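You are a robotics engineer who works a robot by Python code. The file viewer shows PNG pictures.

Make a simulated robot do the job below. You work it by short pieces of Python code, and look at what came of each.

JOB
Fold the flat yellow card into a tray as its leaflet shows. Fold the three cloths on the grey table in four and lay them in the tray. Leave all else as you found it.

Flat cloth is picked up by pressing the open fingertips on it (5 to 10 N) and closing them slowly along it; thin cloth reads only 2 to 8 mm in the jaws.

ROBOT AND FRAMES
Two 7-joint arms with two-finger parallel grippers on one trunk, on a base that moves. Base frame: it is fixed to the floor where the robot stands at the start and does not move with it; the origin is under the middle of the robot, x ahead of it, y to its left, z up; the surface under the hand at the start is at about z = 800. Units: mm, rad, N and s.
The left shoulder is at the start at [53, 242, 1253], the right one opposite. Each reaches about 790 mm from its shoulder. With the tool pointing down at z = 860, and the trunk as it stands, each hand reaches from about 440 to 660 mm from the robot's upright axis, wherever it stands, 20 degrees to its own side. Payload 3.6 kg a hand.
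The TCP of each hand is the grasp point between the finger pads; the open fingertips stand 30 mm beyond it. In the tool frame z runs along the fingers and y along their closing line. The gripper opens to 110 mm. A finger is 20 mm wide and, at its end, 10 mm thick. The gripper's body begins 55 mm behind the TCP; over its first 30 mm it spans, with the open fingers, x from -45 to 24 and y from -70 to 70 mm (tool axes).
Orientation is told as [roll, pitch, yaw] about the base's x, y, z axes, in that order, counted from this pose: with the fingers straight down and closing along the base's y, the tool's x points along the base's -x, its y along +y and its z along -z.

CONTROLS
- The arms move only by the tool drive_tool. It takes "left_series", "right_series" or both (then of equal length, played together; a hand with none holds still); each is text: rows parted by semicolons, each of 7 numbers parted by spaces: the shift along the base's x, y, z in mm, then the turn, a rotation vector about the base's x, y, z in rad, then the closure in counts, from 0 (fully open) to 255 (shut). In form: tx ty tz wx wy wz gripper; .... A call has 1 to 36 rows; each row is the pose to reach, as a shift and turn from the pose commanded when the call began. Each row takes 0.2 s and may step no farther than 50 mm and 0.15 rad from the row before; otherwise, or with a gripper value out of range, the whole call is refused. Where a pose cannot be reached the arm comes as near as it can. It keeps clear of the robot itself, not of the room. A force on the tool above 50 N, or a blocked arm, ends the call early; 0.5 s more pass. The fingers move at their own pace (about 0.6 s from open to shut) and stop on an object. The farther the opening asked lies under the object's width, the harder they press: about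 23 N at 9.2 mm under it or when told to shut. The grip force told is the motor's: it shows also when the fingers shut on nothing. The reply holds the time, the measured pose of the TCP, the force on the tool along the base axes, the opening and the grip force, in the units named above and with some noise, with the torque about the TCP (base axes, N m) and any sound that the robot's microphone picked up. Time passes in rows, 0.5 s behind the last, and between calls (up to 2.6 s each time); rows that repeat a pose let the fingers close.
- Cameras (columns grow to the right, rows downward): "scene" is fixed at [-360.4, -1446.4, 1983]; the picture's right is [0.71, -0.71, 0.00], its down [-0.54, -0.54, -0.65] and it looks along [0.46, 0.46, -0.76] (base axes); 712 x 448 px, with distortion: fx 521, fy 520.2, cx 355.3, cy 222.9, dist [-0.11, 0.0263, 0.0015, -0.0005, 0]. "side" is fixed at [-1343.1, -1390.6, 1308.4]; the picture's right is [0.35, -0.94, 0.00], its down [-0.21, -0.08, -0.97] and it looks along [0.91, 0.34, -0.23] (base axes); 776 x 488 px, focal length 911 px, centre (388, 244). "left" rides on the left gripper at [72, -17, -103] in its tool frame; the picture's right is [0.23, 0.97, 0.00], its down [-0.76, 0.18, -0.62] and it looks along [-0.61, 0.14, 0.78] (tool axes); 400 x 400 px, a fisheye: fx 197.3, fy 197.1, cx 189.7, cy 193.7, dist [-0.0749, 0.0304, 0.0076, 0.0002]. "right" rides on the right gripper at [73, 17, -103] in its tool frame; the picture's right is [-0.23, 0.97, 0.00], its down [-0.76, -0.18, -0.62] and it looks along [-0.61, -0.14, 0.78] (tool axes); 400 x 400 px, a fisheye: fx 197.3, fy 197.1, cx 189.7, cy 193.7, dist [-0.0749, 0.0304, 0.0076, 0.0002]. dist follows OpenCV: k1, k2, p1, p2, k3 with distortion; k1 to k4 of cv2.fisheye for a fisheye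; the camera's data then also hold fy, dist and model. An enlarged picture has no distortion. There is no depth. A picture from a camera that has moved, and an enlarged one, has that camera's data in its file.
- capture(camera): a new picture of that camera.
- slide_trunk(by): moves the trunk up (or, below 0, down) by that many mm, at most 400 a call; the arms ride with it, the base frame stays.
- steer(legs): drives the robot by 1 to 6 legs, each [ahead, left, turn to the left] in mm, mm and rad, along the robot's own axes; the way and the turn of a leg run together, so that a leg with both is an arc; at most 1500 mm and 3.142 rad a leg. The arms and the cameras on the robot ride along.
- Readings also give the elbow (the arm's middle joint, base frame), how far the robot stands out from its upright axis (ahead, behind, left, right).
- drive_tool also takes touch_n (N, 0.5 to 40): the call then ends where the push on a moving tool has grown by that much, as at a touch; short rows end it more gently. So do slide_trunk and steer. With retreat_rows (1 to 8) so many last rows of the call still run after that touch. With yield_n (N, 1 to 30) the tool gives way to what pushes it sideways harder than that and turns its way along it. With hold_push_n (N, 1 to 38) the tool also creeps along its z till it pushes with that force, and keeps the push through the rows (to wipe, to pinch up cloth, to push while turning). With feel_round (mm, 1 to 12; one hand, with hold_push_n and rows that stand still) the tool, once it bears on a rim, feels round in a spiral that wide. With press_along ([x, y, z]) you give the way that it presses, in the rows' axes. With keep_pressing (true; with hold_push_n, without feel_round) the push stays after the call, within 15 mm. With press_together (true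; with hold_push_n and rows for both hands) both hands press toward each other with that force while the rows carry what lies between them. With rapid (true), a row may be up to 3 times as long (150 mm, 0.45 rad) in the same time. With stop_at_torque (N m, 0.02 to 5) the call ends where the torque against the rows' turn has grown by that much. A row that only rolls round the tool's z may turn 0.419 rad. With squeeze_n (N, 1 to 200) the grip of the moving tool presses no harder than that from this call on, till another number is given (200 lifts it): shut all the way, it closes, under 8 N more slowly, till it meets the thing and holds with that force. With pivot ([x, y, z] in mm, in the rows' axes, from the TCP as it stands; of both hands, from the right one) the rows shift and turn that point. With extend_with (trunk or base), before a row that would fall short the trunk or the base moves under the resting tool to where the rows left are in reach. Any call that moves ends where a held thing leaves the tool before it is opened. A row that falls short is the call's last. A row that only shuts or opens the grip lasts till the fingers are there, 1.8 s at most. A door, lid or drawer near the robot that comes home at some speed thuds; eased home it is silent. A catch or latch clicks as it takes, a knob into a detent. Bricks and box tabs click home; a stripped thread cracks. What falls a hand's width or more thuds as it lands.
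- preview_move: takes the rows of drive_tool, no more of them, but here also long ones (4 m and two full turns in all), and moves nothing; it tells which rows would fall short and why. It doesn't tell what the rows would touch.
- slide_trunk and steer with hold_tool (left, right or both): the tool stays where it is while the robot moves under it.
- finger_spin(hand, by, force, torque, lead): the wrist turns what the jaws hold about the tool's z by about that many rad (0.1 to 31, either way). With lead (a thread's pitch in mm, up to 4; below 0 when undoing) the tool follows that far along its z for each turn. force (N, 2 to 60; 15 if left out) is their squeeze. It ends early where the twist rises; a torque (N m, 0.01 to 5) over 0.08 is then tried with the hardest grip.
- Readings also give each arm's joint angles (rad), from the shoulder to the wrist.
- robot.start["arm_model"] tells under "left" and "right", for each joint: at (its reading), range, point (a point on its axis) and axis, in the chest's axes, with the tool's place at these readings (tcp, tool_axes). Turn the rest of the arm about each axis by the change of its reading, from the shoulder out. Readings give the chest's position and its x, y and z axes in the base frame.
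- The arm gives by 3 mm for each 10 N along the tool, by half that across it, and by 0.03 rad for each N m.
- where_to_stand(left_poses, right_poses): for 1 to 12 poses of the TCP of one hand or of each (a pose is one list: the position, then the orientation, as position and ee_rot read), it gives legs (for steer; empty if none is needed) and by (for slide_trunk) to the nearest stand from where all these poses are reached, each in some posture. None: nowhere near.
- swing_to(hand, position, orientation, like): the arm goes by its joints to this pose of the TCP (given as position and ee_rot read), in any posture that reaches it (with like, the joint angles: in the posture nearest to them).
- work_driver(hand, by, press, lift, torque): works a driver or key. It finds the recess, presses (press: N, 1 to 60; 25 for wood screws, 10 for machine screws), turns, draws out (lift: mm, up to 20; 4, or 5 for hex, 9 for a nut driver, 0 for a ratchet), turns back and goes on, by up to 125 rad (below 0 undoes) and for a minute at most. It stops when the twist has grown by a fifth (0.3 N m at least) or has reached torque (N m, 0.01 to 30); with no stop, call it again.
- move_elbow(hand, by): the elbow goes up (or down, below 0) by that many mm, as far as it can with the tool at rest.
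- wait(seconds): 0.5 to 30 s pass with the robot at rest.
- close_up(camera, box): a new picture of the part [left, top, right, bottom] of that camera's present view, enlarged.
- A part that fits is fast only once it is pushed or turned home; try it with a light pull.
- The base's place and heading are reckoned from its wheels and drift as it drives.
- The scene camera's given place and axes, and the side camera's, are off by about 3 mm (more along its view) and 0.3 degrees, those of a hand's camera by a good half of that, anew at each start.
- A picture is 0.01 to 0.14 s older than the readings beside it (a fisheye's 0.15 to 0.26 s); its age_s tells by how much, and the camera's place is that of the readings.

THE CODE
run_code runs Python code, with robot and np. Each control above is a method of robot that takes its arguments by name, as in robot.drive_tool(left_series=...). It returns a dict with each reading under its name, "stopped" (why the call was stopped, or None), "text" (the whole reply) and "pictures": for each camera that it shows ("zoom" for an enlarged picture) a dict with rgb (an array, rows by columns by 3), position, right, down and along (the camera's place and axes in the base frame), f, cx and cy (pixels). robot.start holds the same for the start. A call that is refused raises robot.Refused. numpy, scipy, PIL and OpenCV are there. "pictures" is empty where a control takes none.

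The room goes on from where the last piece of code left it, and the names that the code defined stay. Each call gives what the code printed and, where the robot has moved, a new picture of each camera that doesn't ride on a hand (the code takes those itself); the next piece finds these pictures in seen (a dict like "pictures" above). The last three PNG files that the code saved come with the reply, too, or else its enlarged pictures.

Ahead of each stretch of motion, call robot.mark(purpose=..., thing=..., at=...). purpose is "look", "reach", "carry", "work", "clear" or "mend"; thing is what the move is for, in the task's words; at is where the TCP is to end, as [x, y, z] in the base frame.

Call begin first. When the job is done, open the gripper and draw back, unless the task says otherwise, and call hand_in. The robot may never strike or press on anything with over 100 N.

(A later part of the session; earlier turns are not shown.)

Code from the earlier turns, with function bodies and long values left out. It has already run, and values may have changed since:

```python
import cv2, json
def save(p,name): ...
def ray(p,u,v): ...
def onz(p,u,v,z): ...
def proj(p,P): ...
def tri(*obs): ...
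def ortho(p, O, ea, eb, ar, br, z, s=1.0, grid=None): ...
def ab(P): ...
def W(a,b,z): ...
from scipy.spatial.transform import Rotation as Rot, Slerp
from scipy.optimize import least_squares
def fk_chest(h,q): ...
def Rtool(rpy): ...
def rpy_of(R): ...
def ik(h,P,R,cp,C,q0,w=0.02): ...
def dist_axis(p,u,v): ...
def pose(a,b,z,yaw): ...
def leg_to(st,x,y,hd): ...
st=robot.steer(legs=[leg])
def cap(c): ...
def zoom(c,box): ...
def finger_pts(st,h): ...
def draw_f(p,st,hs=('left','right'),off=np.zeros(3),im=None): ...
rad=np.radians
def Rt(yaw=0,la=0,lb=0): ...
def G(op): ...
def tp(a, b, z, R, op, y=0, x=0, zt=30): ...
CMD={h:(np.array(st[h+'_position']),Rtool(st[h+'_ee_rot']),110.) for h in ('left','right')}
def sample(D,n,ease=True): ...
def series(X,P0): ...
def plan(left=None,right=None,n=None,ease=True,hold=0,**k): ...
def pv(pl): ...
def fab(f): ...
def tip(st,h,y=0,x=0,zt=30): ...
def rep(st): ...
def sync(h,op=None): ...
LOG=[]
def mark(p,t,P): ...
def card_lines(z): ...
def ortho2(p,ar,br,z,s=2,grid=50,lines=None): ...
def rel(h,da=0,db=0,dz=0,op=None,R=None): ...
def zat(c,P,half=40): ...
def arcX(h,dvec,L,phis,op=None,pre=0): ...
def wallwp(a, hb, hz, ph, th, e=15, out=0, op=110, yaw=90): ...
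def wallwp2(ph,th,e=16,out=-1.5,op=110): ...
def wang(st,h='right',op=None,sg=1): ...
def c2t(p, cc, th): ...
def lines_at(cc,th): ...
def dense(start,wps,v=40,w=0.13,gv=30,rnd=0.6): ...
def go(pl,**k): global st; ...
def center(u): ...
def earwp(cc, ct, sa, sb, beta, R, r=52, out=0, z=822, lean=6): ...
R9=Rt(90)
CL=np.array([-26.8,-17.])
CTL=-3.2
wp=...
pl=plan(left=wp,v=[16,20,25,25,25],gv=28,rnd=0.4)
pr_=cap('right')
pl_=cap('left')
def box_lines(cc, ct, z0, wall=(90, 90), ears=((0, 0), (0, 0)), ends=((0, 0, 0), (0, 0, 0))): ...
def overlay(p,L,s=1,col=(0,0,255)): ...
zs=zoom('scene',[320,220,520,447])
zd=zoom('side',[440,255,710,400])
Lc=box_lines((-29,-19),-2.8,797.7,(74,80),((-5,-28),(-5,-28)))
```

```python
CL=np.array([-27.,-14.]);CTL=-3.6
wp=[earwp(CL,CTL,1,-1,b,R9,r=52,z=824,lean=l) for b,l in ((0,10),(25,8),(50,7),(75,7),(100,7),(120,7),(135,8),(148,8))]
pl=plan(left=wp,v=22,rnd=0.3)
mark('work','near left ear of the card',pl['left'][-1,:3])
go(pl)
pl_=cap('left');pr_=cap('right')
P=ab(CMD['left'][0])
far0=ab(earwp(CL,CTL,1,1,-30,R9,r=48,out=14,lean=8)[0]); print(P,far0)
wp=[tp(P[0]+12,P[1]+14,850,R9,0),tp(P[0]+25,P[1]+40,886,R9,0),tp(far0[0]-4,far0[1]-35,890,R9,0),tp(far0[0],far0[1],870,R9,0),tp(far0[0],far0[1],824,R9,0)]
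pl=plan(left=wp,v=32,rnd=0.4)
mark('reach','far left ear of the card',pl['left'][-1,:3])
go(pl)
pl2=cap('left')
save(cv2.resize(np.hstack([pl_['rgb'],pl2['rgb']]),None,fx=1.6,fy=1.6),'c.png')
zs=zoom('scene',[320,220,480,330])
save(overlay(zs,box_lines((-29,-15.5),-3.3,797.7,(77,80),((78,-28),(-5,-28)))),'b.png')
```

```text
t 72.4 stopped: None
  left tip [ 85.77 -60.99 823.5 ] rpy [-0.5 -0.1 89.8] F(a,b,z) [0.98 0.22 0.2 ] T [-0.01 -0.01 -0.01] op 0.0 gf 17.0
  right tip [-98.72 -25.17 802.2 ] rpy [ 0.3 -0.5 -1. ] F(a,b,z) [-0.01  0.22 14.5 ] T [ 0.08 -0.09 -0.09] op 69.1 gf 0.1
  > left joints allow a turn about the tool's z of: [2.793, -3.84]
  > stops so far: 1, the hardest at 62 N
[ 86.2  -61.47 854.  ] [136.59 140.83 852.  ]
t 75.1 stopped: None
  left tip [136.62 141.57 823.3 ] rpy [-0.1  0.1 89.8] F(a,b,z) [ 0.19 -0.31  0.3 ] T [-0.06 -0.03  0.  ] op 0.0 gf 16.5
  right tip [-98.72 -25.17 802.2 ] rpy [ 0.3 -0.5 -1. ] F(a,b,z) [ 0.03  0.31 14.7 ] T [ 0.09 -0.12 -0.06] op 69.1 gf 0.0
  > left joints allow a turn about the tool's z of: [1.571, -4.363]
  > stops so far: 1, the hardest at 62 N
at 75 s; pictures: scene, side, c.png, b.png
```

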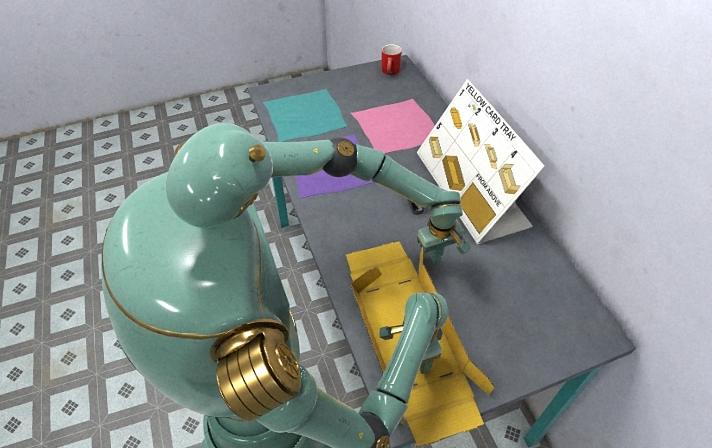

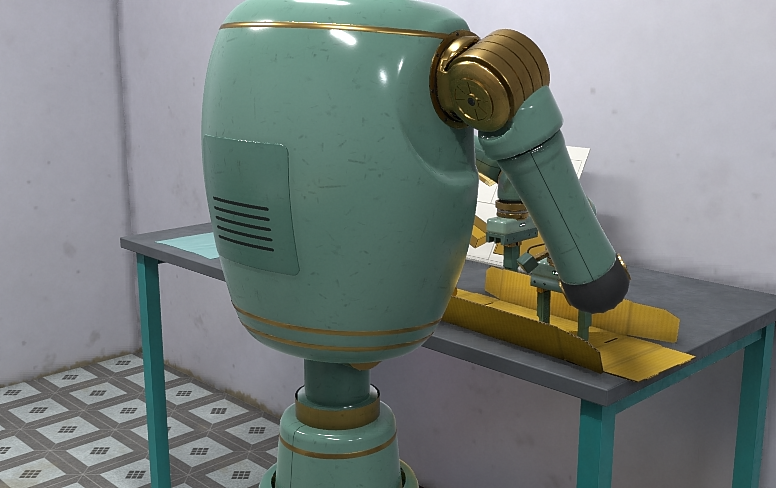

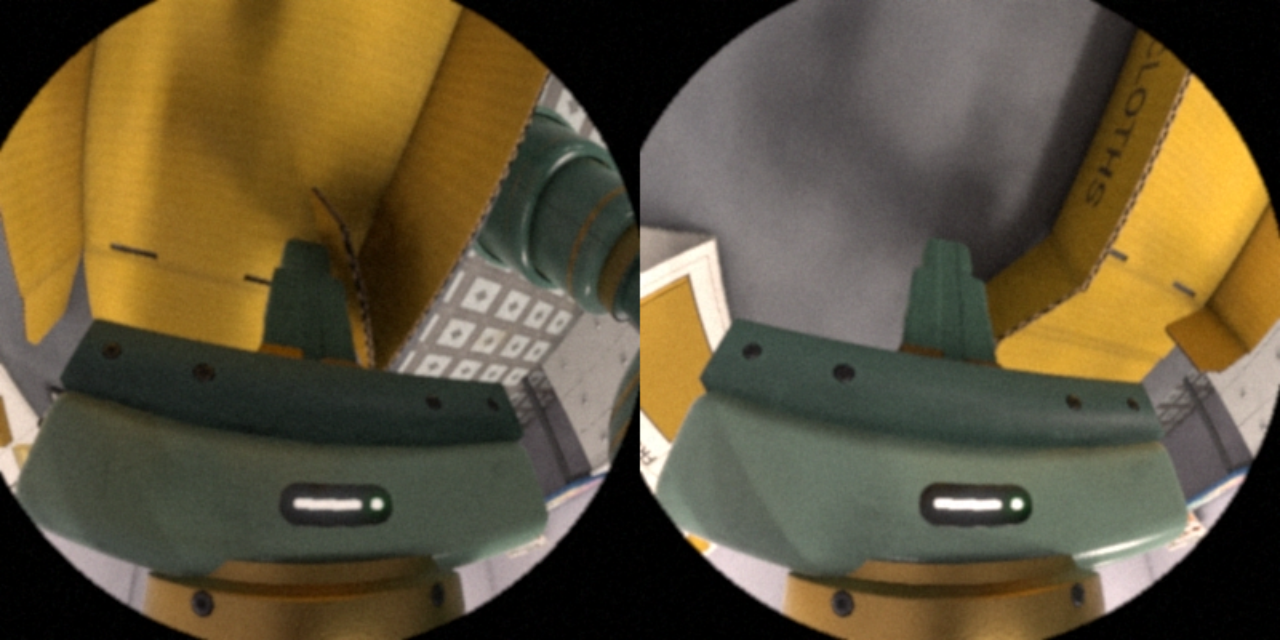

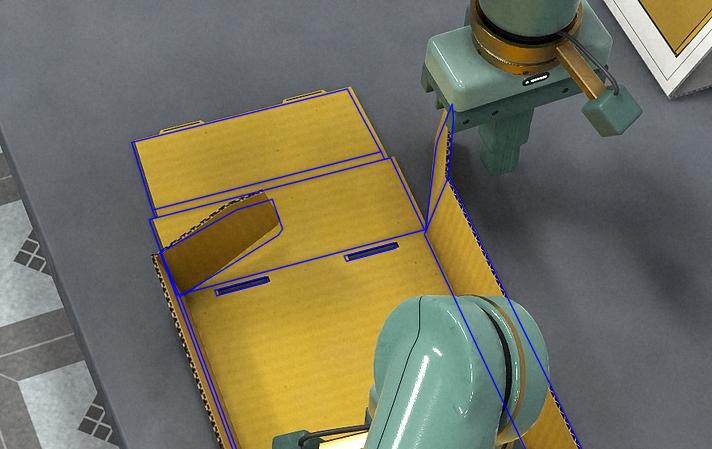

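```python
def fit(p,obs,x0,mk):
    f=lambda x:np.concatenate([proj(p,mk(x)[l][i])[0]-np.array(uv) for (l,i),uv in obs])
    s=least_squares(f,x0); return s.x,np.abs(s.fun).max()
mk=lambda x:box_lines((-29,-15.2),-3.3,797.7,(x[0],80),((x[1],-28),(-5,-28)))
print(fit(zs,[((0,1),(155,256)),((1,2),(263,191)),((1,3),(282,228))],[75,78],mk))
zd=zoom('side',[500,290,680,390])
save(overlay(zd,box_lines((-29,-15.2),-3.3,797.7,(72,80),((78,-28),(-5,-28)))),'b.png')
```

```text
(array([73.07, 77.39]), np.float64(4.416586212798961))
at 75 s; pictures: b.png
```

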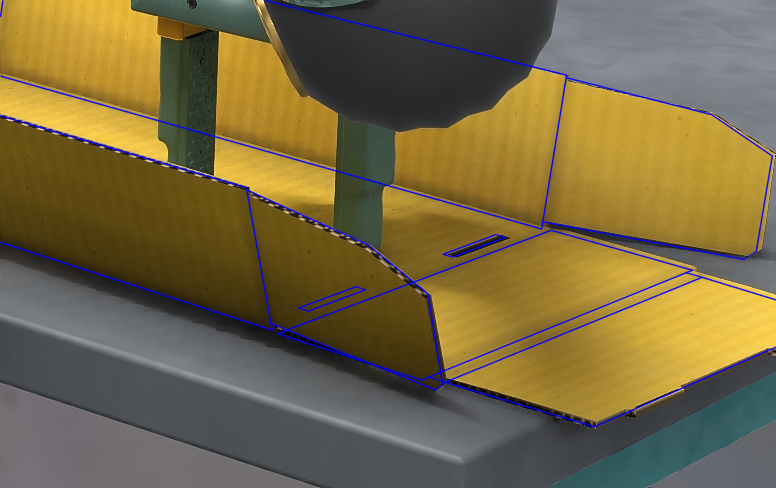

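```python
wp=[earwp(CL,CTL,1,1,b,R9,r=r_,z=822,lean=l) for b,l,r_ in ((-25,8,48),(0,7,50),(25,6,52),(50,5,52),(75,5,52),(100,5,52),(120,6,52),(138,6,52),(153,7,52))]
pl=plan(left=wp,v=24,rnd=0.3)
mark('work','far left ear of the card',pl['left'][-1,:3])
go(pl)
pl_=cap('left')
P=ab(CMD['left'][0])
RLh=Rt(90+CTL); CR=np.array([-23.,-22.]);CTR=-3.4; R0r=Rt(CTR)
cl=lambda a,b:c2t((a,b),CL,CTL)
wl=[tp(P[0]+10,P[1]-14,850,R9,0),tp(P[0]+8,P[1]-35,884,R9,25),tp(*cl(88,-55),890,RLh,100),tp(*cl(85,-63),870,RLh,110),tp(*cl(85,-63),835,RLh,110),tp(*cl(85,-49),806,RLh,86)]
n0=ab(earwp(CR,CTR,-1,-1,-5,R0r,r=50,out=14,lean=18)[0]); print(n0)
PR=tip(st,'right')
wr=[tp(PR[0],PR[1],812,CMD['right'][1],69),tp(PR[0]-8,PR[1]-5,850,Rt(-2),60),tp(PR[0]-30,PR[1]-25,895,R0r,40),tp(n0[0]+12,n0[1]+20,897,R0r,8),tp(n0[0],n0[1],872,R0r,0),tp(n0[0],n0[1],824,R0r,0)]
# the press left the aim about 4 mm below the surface
CMD['right']=(CMD['right'][0]-np.array([0,0,5.]),CMD['right'][1],69.)
pl=plan(left=wl,right=wr,v=30,gv=28,rnd=0.4)
r=pv(pl)
save(cv2.resize(pl_['rgb'],None,fx=1.6,fy=1.6),'c.png')
```

```text
t 77.4 stopped: None
  left tip [ 75.13  49.45 821.9 ] rpy [-0.1  0.3 89.9] F(a,b,z) [ 1.   -0.45  0.6 ] T [-0.03 -0.06  0.  ] op 0.0 gf 17.0
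  right tip [-98.66 -25.17 802.2 ] rpy [ 0.4 -0.5 -1. ] F(a,b,z) [-0.02  0.45 14.4 ] T [ 0.1  -0.04 -0.07] op 69.1 gf 0.1
  > left joints allow a turn about the tool's z of: [2.269, -4.189]
  > stops so far: 1, the hardest at 62 N
[-208.13 -168.83  852.  ]
12 rows: every row is in reach
at 77 s; pictures: scene, side, c.png
```

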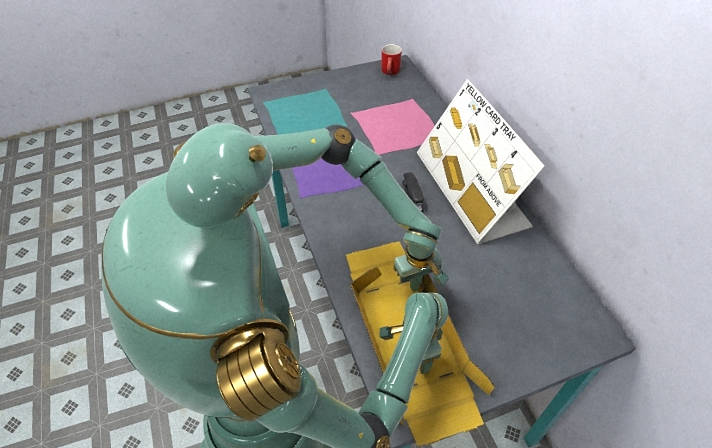

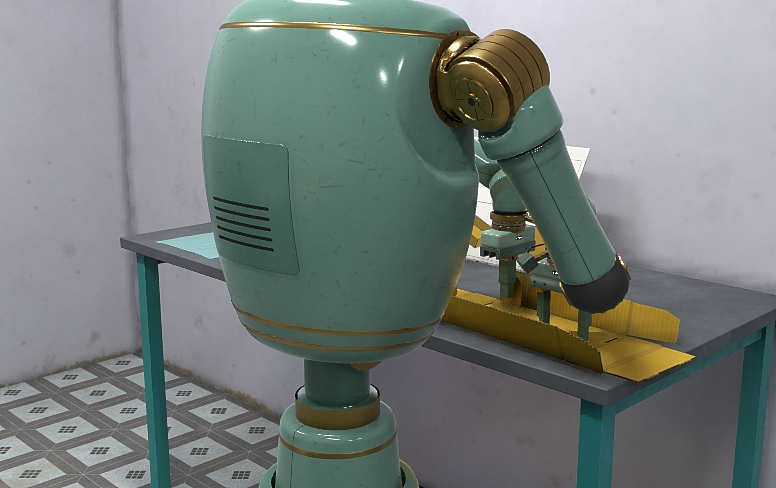

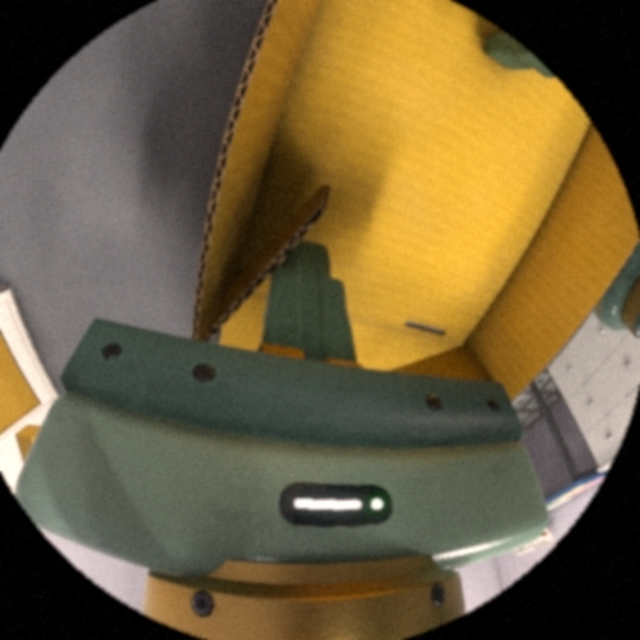

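```python
wl=[tp(P[0]+10,P[1]-14,850,R9,0),tp(P[0]+8,P[1]-35,884,R9,25),tp(*cl(88,-55),890,RLh,100),tp(*cl(85,-64),872,RLh,110),tp(*cl(85,-64),835,RLh,110),tp(*cl(85,-49.5),805,RLh,85)]
pl=plan(left=wl,v=[30,30,30,25,25,14],gv=28,rnd=0.4)
mark('reach','yellow card (hold floor and near wall)',pl['left'][-1,:3])
go(pl)
mark('work','yellow card (hold floor and near wall)',pl['left'][-1,:3])
go(plan(left=[rel('left')],n=4,ease=False),hold_push_n=16,keep_pressing=True)
pl=plan(right=wr,v=30,gv=28,rnd=0.4)
mark('reach','near right ear of the card',pl['right'][-1,:3])
go(pl)
pl_=cap('left');pr_=cap('right')
Lm=lambda cc,ct,z:box_lines(cc,ct,z,(87,78),((77,70),(-5,-28)))
save(np.hstack([overlay(pl_,Lm(CL,CTL,801),1.7),overlay(pr_,Lm(CR,CTR,800.6),1.7)]),'b.png')
zs=zoom('scene',[320,220,520,447]); zd=zoom('side',[440,255,710,400])
save(np.vstack([cv2.resize(overlay(zs,Lm((-29,-15.2),-3.3,797.7)),(1164,734)),cv2.resize(overlay(zd,Lm((-29,-15.2),-3.3,797.7)),(1164,732))]),'a.png')
```

```text
t 80.0 stopped: None
  left tip [ 61.02 -57.42 804.4 ] rpy [ 0.1  0.  86.1] F(a,b,z) [ 0.54 -1.23  0.8 ] T [-0.04 -0.06 -0.02] op 85.4 gf 0.8
  right tip [-98.66 -25.17 802.2 ] rpy [ 0.4 -0.5 -1. ] F(a,b,z) [ 0.02  0.54 14.  ] T [ 0.08 -0.05 -0.06] op 69.1 gf 0.1
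  > left joints allow a turn about the tool's z of: [2.793, -3.84]
  > stops so far: 1, the hardest at 62 N
t 81.3 stopped: None
  left tip [ 60.83 -57.32 800.61] rpy [-1.2  0.  86.3] F(a,b,z) [ 3.91 -4.72 15.  ] T [-0.66 -0.06  0.09] op 84.5 gf 0.1
  right tip [-98.76 -25.17 802.2 ] rpy [ 0.3 -0.7 -1. ] F(a,b,z) [-0.33  2.67 12.3 ] T [ 0.02 -0.03 -0.05] op 69.1 gf 0.1
  > left joints allow a turn about the tool's z of: [2.793, -3.84]
  > stops so far: 1, the hardest at 62 N
t 84.8 stopped: None
  left tip [ 60.58 -56.82 800.51] rpy [-1.3  0.  86.3] F(a,b,z) [ 3.79 -5.22 16.6 ] T [-0.67 -0.04  0.1 ] op 84.5 gf 0.1
  right tip [-208.13 -167.97  824.  ] rpy [ 0.2 -0.3 -3.3] F(a,b,z) [0. 0. 0.] T [0.   0.01 0.01] op 0.0 gf 18.7
  > right joints allow a turn about the tool's z of: [1.222, -4.887]
  > stops so far: 1, the hardest at 62 N
at 85 s; pictures: scene, side, b.png, a.png
```

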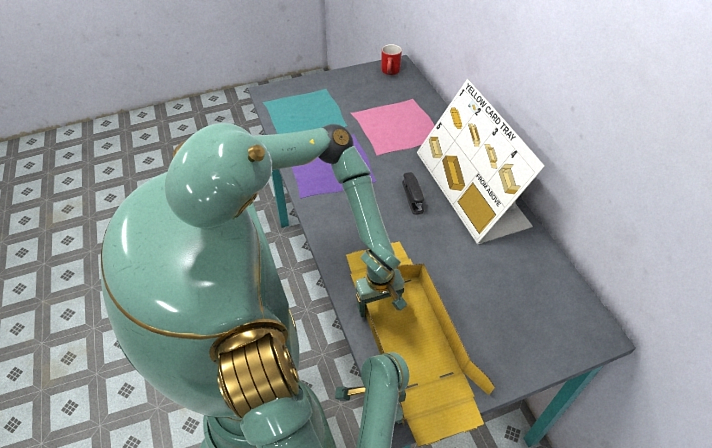

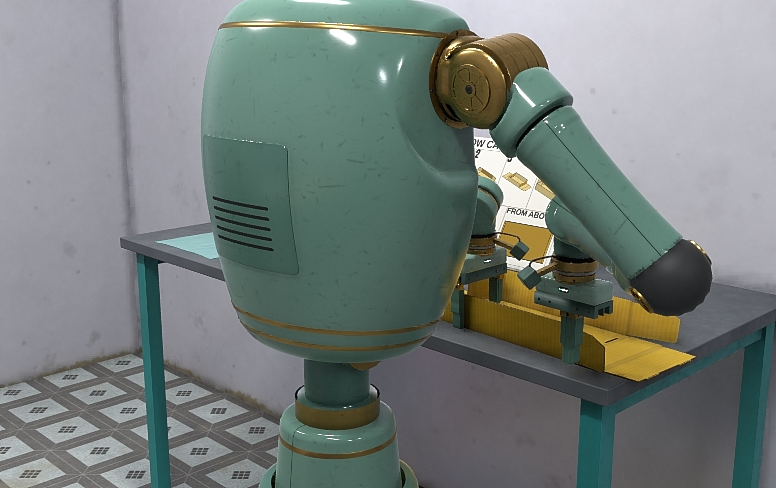

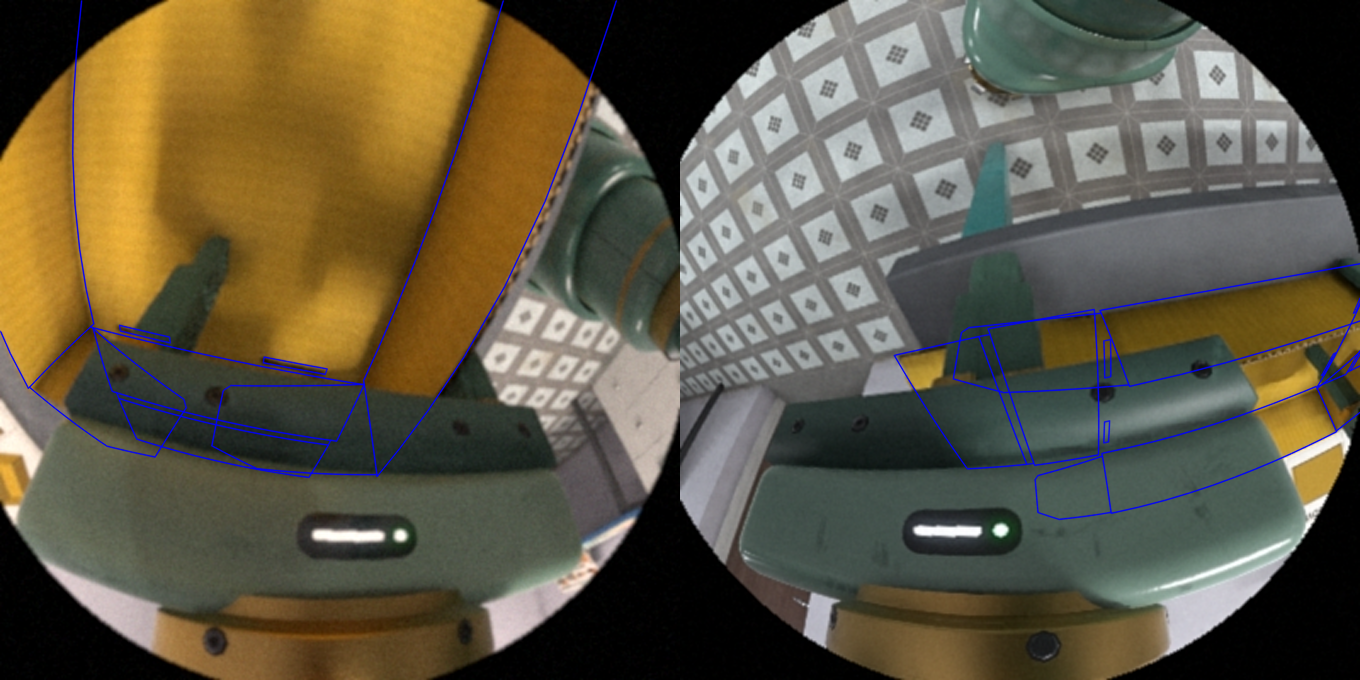

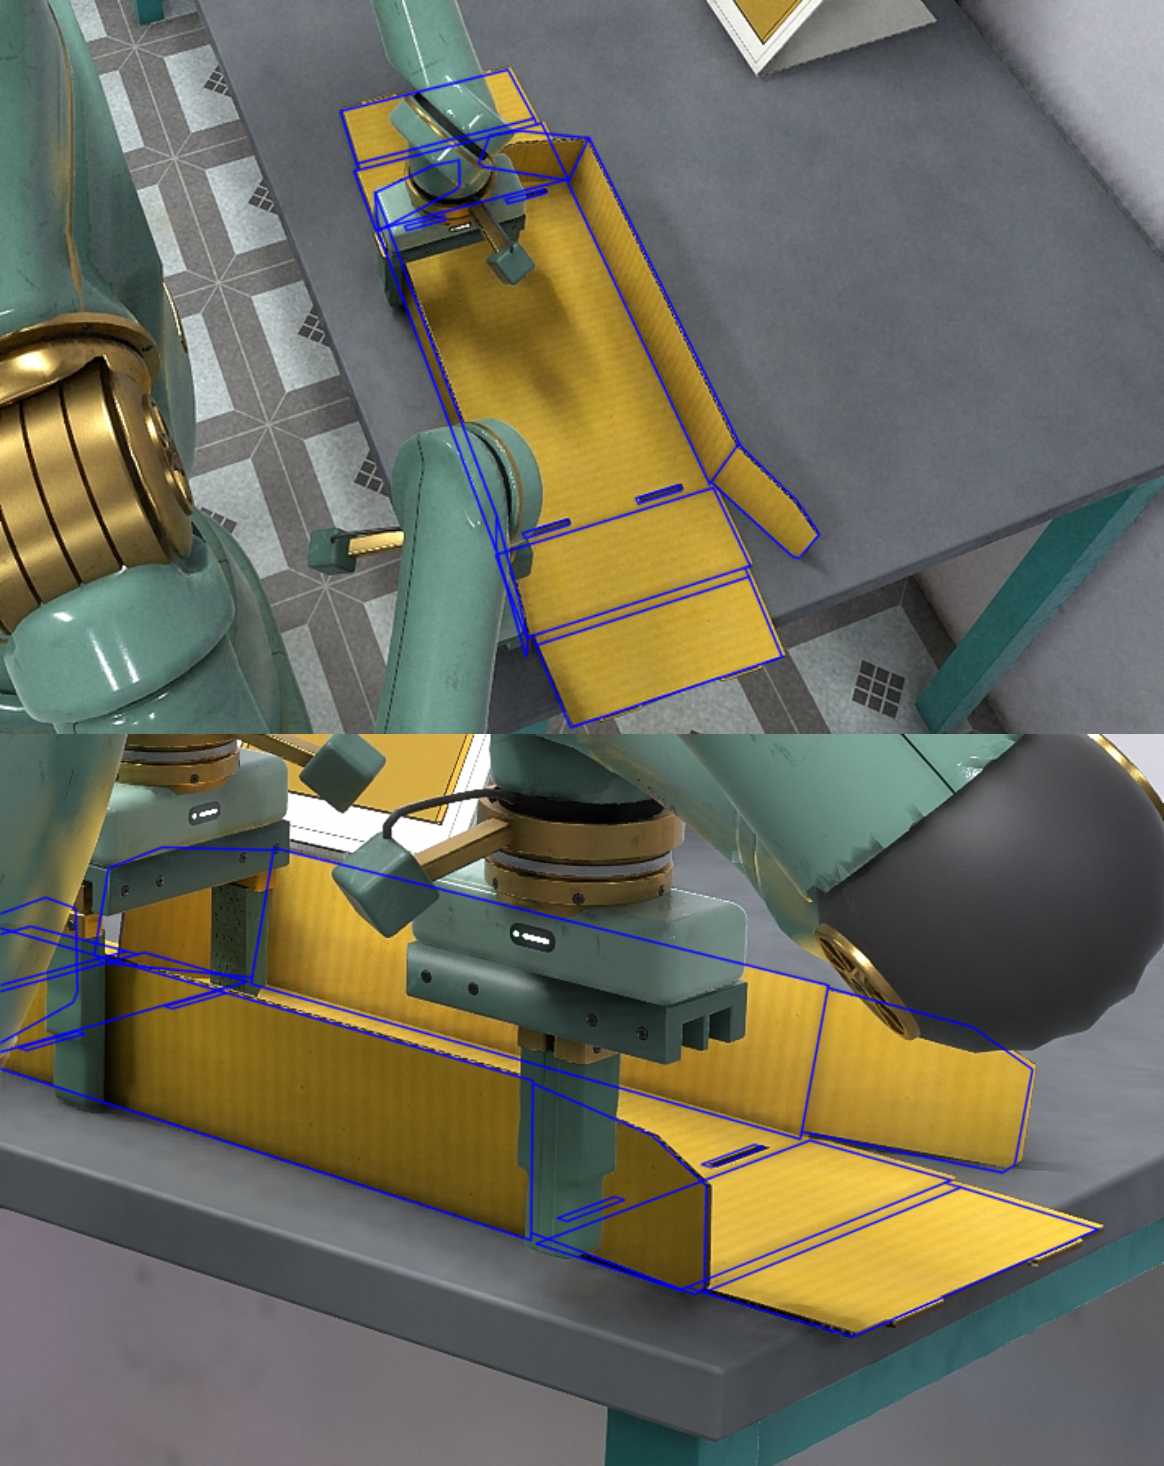

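```python
wp=[earwp(CR,CTR,-1,-1,b,R0r,r=52,z=822,lean=l) for b,l in ((-3,6),(25,3),(50,2),(75,2),(100,2),(120,2),(135,2),(148,2))]
pl=plan(right=wp,v=24,rnd=0.3)
mark('work','near right ear of the card',pl['right'][-1,:3])
go(pl)
P=ab(CMD['right'][0])
far0=ab(earwp(CR,CTR,-1,1,-30,R0r,r=48,out=15,lean=10)[0]); print(P,far0)
wp=[tp(P[0]-12,P[1]+14,850,R0r,0),tp(P[0]-28,P[1]+40,886,R0r,0),tp(far0[0]+4,far0[1]-35,890,R0r,0),tp(far0[0],far0[1],870,R0r,0),tp(far0[0],far0[1],822,R0r,0)]
pl=plan(right=wp,v=32,rnd=0.4)
r=pv(pl)
mark('reach','far right ear of the card',pl['right'][-1,:3])
go(pl)
pr_=cap('right')
Lm=lambda cc,ct,z:box_lines(cc,ct,z,(87,78),((77,77),(77,-28)))
save(overlay(pr_,Lm(CR,CTR,800.6),1.7),'b.png')
zd=zoom('side',[500,270,710,400]); save(overlay(zd,Lm((-29,-15.2),-3.3,797.7)),'a.png')
```

```text
t 87.0 stopped: None
  left tip [ 59.89 -55.68 800.61] rpy [-1.5  0.1 86.3] F(a,b,z) [ 2.32 -3.13 16.3 ] T [-0.71 -0.06  0.09] op 85.0 gf 0.2
  right tip [-129.92  -75.75  821.9 ] rpy [ 0.1 -0.1 -3.3] F(a,b,z) [-0.74  0.55 -0.2 ] T [0.03 0.03 0.  ] op 0.0 gf 18.3
  > right joints allow a turn about the tool's z of: [1.571, -4.887]
  > stops so far: 1, the hardest at 62 N
[-129.93  -76.92  852.  ] [-203.91  114.63  852.  ]
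11 rows: every row is in reach
t 89.6 stopped: None
  left tip [ 59.89 -55.68 800.51] rpy [-1.5  0.1 86.3] F(a,b,z) [ 2.82 -3.24 15.9 ] T [-0.77 -0.05  0.11] op 85.0 gf 0.1
  right tip [-204.85  115.13  822.  ] rpy [ 0.1  0.1 -3. ] F(a,b,z) [0.04 0.09 0.  ] T [ 0.01 -0.    0.01] op 0.0 gf 17.6
  > right joints allow a turn about the tool's z of: [2.618, -4.014]
  > stops so far: 1, the hardest at 62 N
at 90 s; pictures: scene, side, b.png, a.png
```

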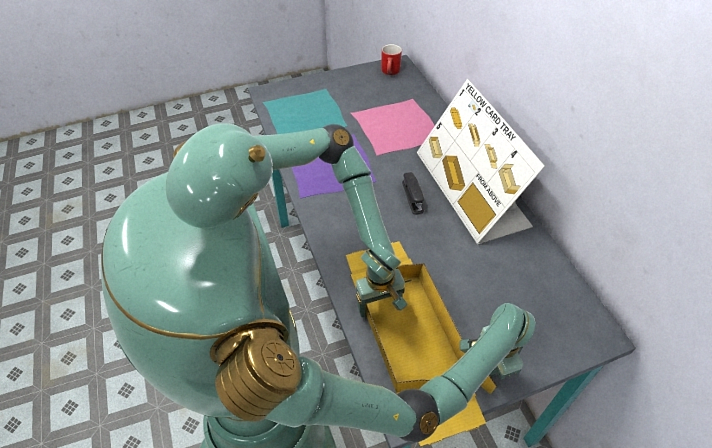

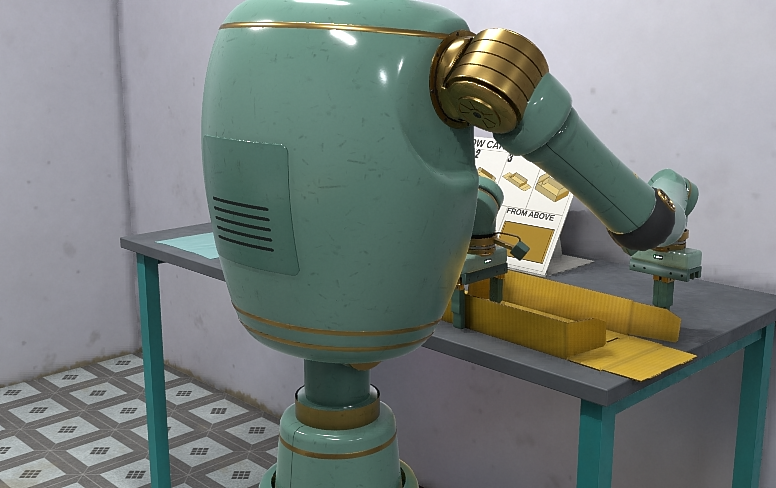

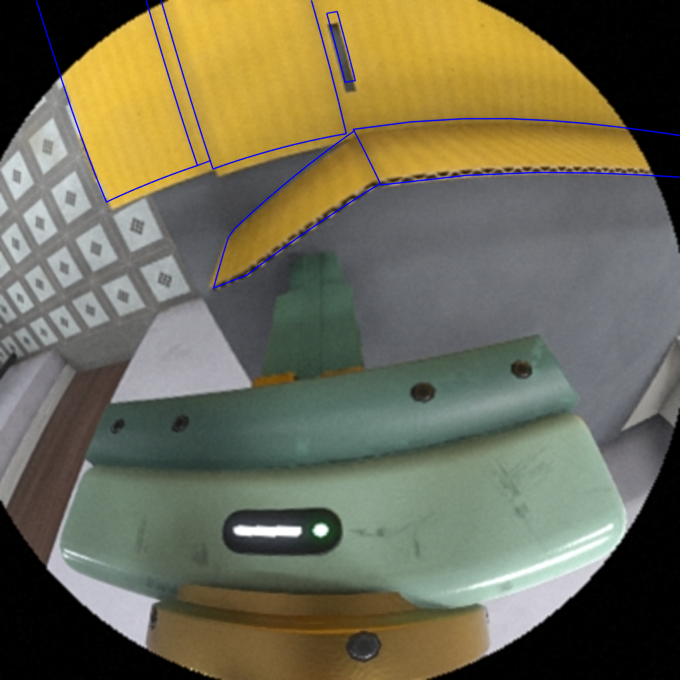

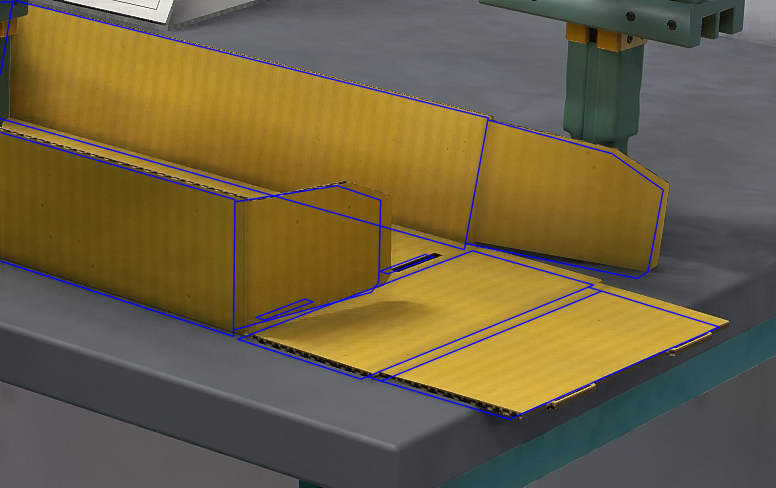

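```python
CR=np.array([-23.,-20.]);CTR=-2.5;R0r=Rt(-3)
wp=[earwp(CR,CTR,-1,1,b,R0r,r=r_,z=822,lean=l) for b,l,r_ in ((-25,9,48),(0,7,50),(25,5,52),(50,4,52),(75,4,52),(100,4,52),(120,5,52),(135,5,52),(148,6,52))]
pl=plan(right=wp,v=24,rnd=0.3)
mark('work','far right ear of the card',pl['right'][-1,:3])
go(pl)
P=ab(CMD['right'][0])
def endwp(x,z,th,op,y,cc=None,ct=None,bb=0,yaw0=0):
    # right end: x inward of the end crease, z over the card's mid-plane; tool point y (toward the box) at the tips
    cc=CR if cc is None else cc; ct=CTR if ct is None else ct
    R=Rot.from_rotvec([0,0,rad(ct)]).as_matrix()@Rt(yaw0,la=th)
    return tp(*c2t((-149.5+x,bb),cc,ct),Z0+z,R,op,y=y*(1 if yaw0==0 else -1))
Z0=800.7
wp=[tp(P[0]-14,P[1]-12,850,R0r,0),tp(P[0]-35,P[1]-28,888,Rt(-3,la=4),10),endwp(-75,88,18,45,32.5),endwp(-135,45,30,55,37.5),endwp(-140,18,30,55,37.5)]
pl=plan(right=wp,v=32,rnd=0.4)
r=pv(pl)
mark('reach','right end wall of the card',pl['right'][-1,:3])
go(pl)
pr_=cap('right')
Lm=lambda cc,ct,z:box_lines(cc,ct,z,(87,76),((77,77),(77,75)))
save(overlay(pr_,Lm(CR,CTR,800.6),1.7),'b.png')
zd=zoom('side',[500,270,776,420]); save(overlay(zd,Lm((-29,-14),-2.8,797.7)),'a.png')
save(ortho2(pr_,(-340,-60),(-160,100),802.2,3,50,lines_at(CR,CTR)),'c.png')
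```

```text
t 92.0 stopped: None
  left tip [ 59.93 -55.59 800.61] rpy [-1.5  0.1 86.3] F(a,b,z) [ 2.62 -2.71 15.8 ] T [-0.72 -0.07  0.09] op 85.0 gf 0.1
  right tip [-135.76   28.55  821.5 ] rpy [ 0.   0.  -2.8] F(a,b,z) [-0.88 -0.26 -0.3 ] T [0.   0.01 0.  ] op 0.0 gf 18.2
  > right joints allow a turn about the tool's z of: [1.92, -4.538]
  > stops so far: 1, the hardest at 62 N
12 rows: every row is in reach
t 94.8 stopped: None
  left tip [ 59.93 -55.59 800.61] rpy [-1.5  0.1 86.2] F(a,b,z) [ 2.57 -2.58 15.6 ] T [-0.73 -0.06  0.08] op 85.0 gf 0.0
  right tip [-344.78  -33.6   799.07] rpy [30.2 -0.1 -2.2] F(a,b,z) [ 0.67 -1.18 -0.2 ] T [-0.16 -0.06 -0.08] op 53.1 gf 0.2
  > right joints allow a turn about the tool's z of: [2.443, -3.665]
  > stops so far: 1, the hardest at 62 N
at 95 s; pictures: scene, side, b.png, a.png, c.png
```

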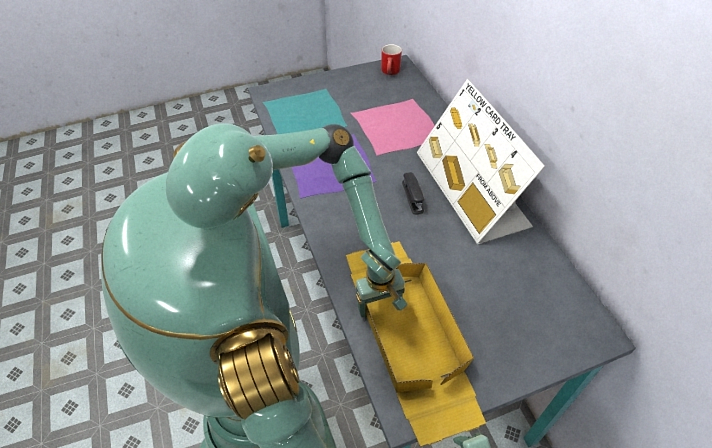

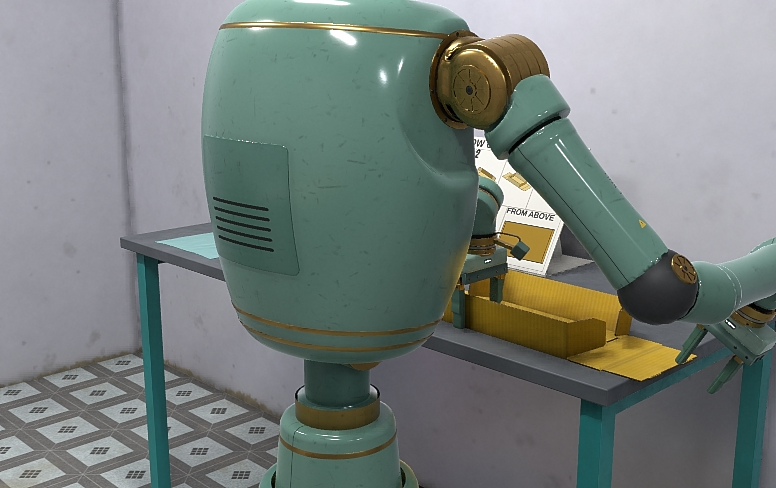

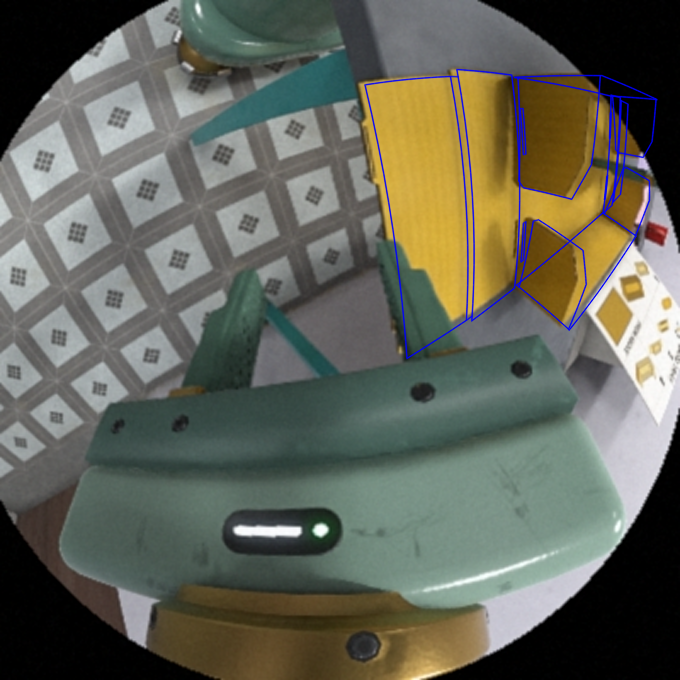

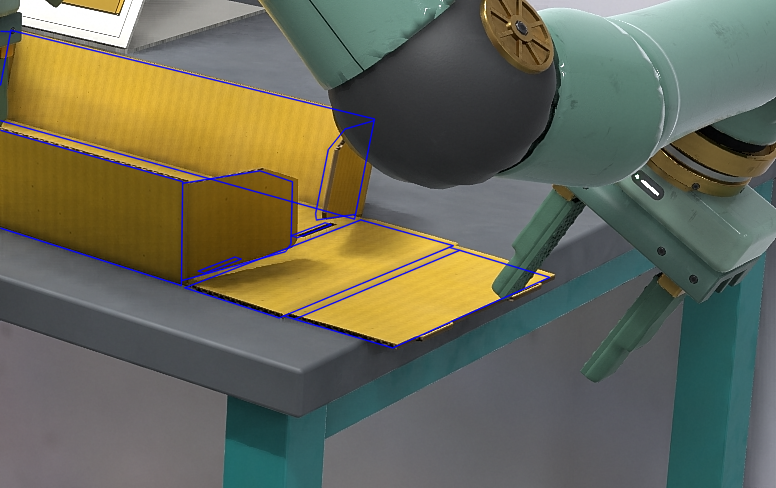

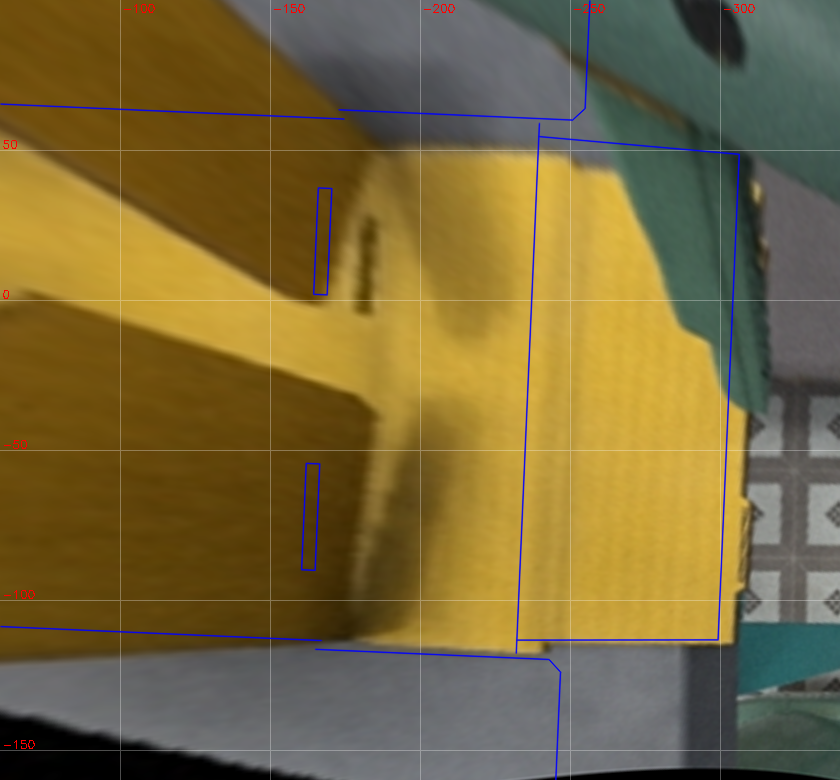

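```python
def fitcard(p,obs,x0):
    # obs: ((card a, card b, height over the mid-plane),(u,v))
    f=lambda x:np.concatenate([proj(p,W(*c2t(q[:2],x[:2],x[2]),x[3]+q[2]))[0]-np.array(uv) for q,uv in obs])
    s=least_squares(f,x0); return s.x,s.fun.round(1)
def o2uv(p,a,b,z): return proj(p,W(a,b,z))[0]
obs=[((-280,-81,1.5),o2uv(pr_,-304.5,-114.7,802.2)),((-213,-88.5,1.5),o2uv(pr_,-241,-117.7,802.2)),((-213,88.5,1.5),o2uv(pr_,-250.7,48,802.2)),((-142.5,63.7,1.5),o2uv(pr_,-183.3,28.3,802.2)),((-142.5,28.2,1.5),o2uv(pr_,-181,-4.7,802.2))]
x,res=fitcard(pr_,obs,[-23,-20,-2.5,800]);print(x,res,pr_['age_s'])
pr_=cap('right'); print(ab(pr_['position']))
save(overlay(pr_,box_lines(x[:2],x[2],x[3],(87,76),((77,77),(77,70))),2),'b.png')
zd=zoom('side',[640,320,776,405]); save(draw_f(zd,st,('right',)),'a.png')
```

```text
[-23.69 -18.07  -3.29 792.95] [ 0.2  0.1 -0.2 -0.3  0.  -0.   0.   0.1 -0.1  0. ] 0.227
[-394.35 -107.96  922.3 ]
at 95 s; pictures: b.png, a.png
```

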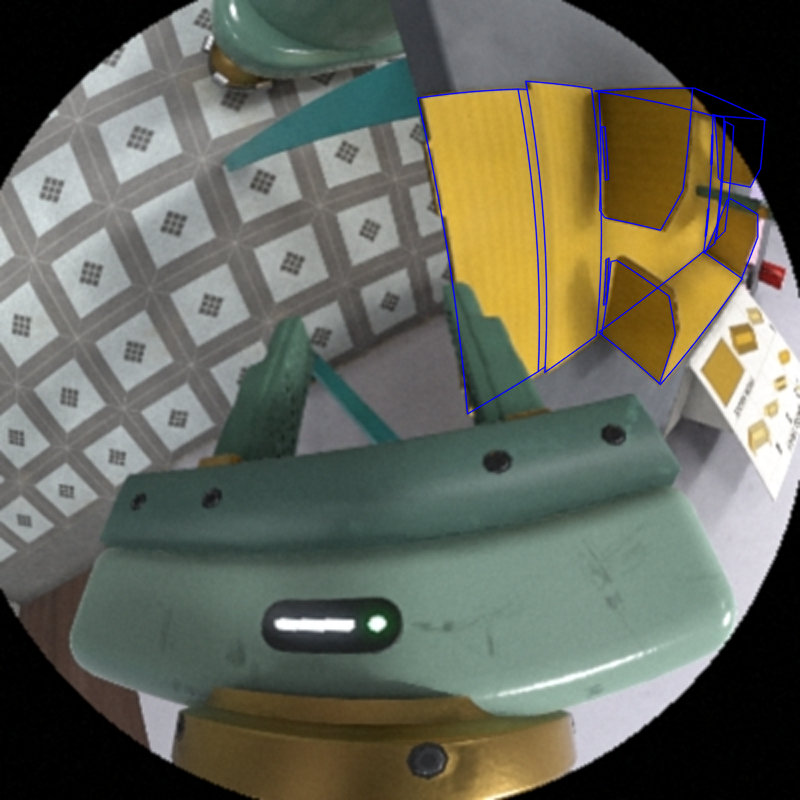

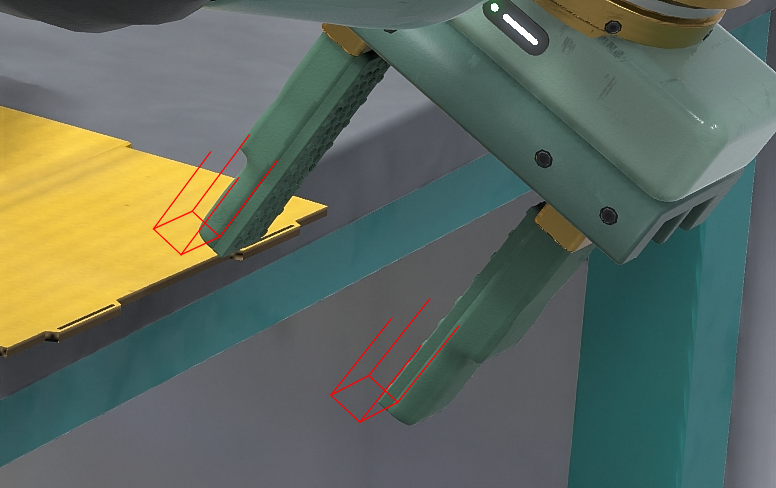

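```python
pr_=cap('right')
zr=zoom('right',[190,20,330,200]); save(cv2.resize(zr['rgb'],None,fx=2,fy=2,interpolation=cv2.INTER_CUBIC),'a.png')
save(ortho2(pr_,(-340,-120),(-160,100),798,4,20,lines_at(x[:2],x[2])),'c.png')
print(ab(pr_['position']),zr.keys())
```

```text
[-394.35 -107.96  922.3 ] dict_keys(['position', 'right', 'down', 'along', 'f', 'cx', 'cy', 'age_s', 'rgb'])
at 95 s; pictures: a.png, c.png
```

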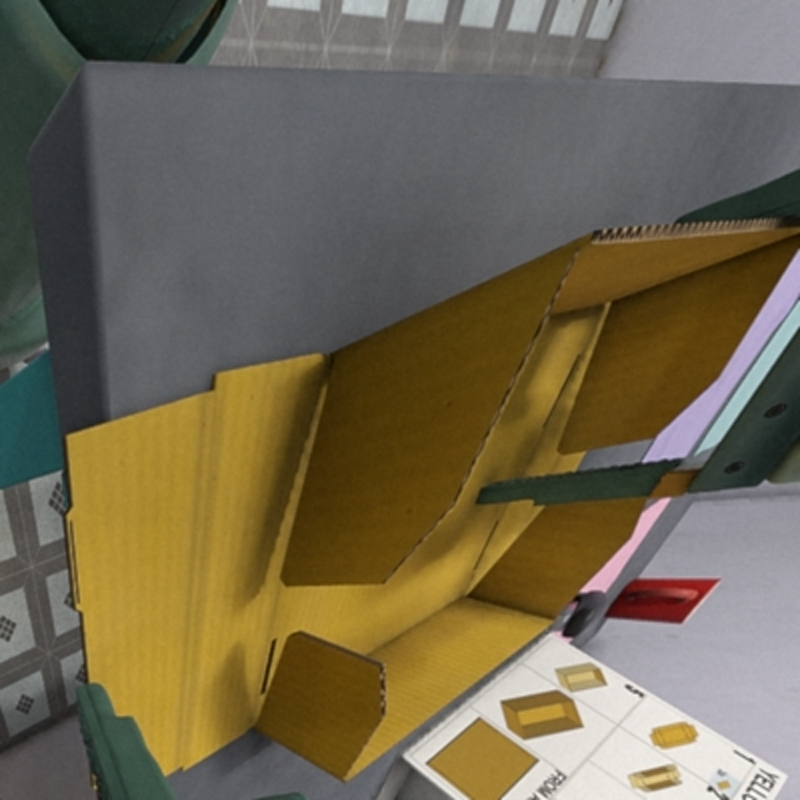

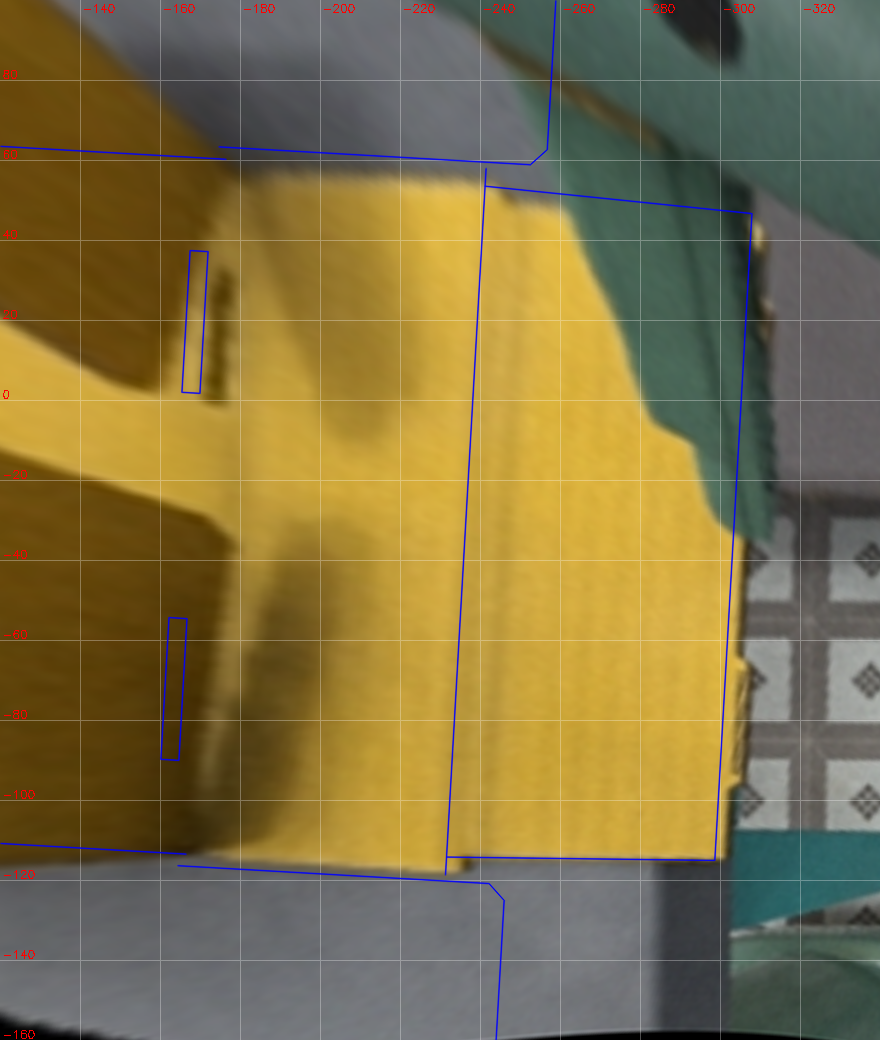

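```python
CR=np.array([-23.4,-18.3]);CTR=-3.2
def ew(x,z,th,op,y,yaw0=0): return endwp(x,z-7.0*th/30,th,op,y,yaw0=yaw0)
def phaseA(ph,th,op,e=22,out=0,yaw0=0):
    p=rad(ph);t=rad(th);u=np.array([-np.cos(p),np.sin(p)]);n=np.array([-np.sin(p),-np.cos(p)])
    T=131*u+1.5*n+e*np.array([np.sin(t),-np.cos(t)]) if ph<90-th else (131-e)*u+1.5*n
    return ew(T[0]-out,T[1],th,op,op/2+10,yaw0)
def PB(ps,s,k=0.6):
    p=rad(ps); return np.array([0,64.])+7*np.array([np.sin(k*p),np.cos(k*p)])+s*np.array([np.sin(p),np.cos(p)])+1.5*np.array([-np.cos(p),np.sin(p)])
def phaseB(ps,s,th,op,outer,yaw0=0,k=0.6):
    T=PB(ps,s,k); return ew(T[0],T[1],th,op,op/2+(10 if outer else 0),yaw0)
CMD['right']=(CMD['right'][0],CMD['right'][1],55.)
wp=[ew(-141,0,30,55,37.5),phaseA(0,30,55,out=7),phaseA(0,30,55,out=0.5)]+[phaseA(p,30,55) for p in (6,14,24,36,48,60)]+[phaseA(p,t,55) for p,t in ((70,27),(80,24),(90,21))]+[phaseB(p,s,20,o,True) for p,s,o in ((15,40,58),(30,43,61),(45,46,64))]
pl=plan(right=wp,v=[14,12,6,9,13]+[18]*7+[12]*3,rnd=0.3)
r=pv(pl)
if 'every row' in r['text']:
    mark('work','right end wall of the card',pl['right'][-1,:3])
    go(pl)
    save(zoom('side',[500,230,740,400]),'a.png')
    pl_=cap('left');pr_=cap('right')
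    save(cv2.resize(np.hstack([pl_['rgb'],pr_['rgb']]),None,fx=1.6,fy=1.6),'c.png')
    save(zoom('scene',[360,310,530,440]),'b.png')
```

```text
22 rows: every row is in reach
t 99.5 stopped: None
  left tip [ 59.9  -55.71 800.41] rpy [-1.6  0.  86.3] F(a,b,z) [ 3.76 -2.13 16.2 ] T [-0.76 -0.1   0.11] op 85.3 gf 0.7
  right tip [-180.03  -25.85  885.56] rpy [19.7 -0.1 -3.3] F(a,b,z) [-4.25 -1.16 -0.3 ] T [-0.06 -0.11  0.  ] op 62.2 gf 0.1
  > right joints allow a turn about the tool's z of: [1.571, -4.538]
  > stops so far: 1, the hardest at 62 N
at 100 s; pictures: scene, side, a.png, c.png, b.png
```

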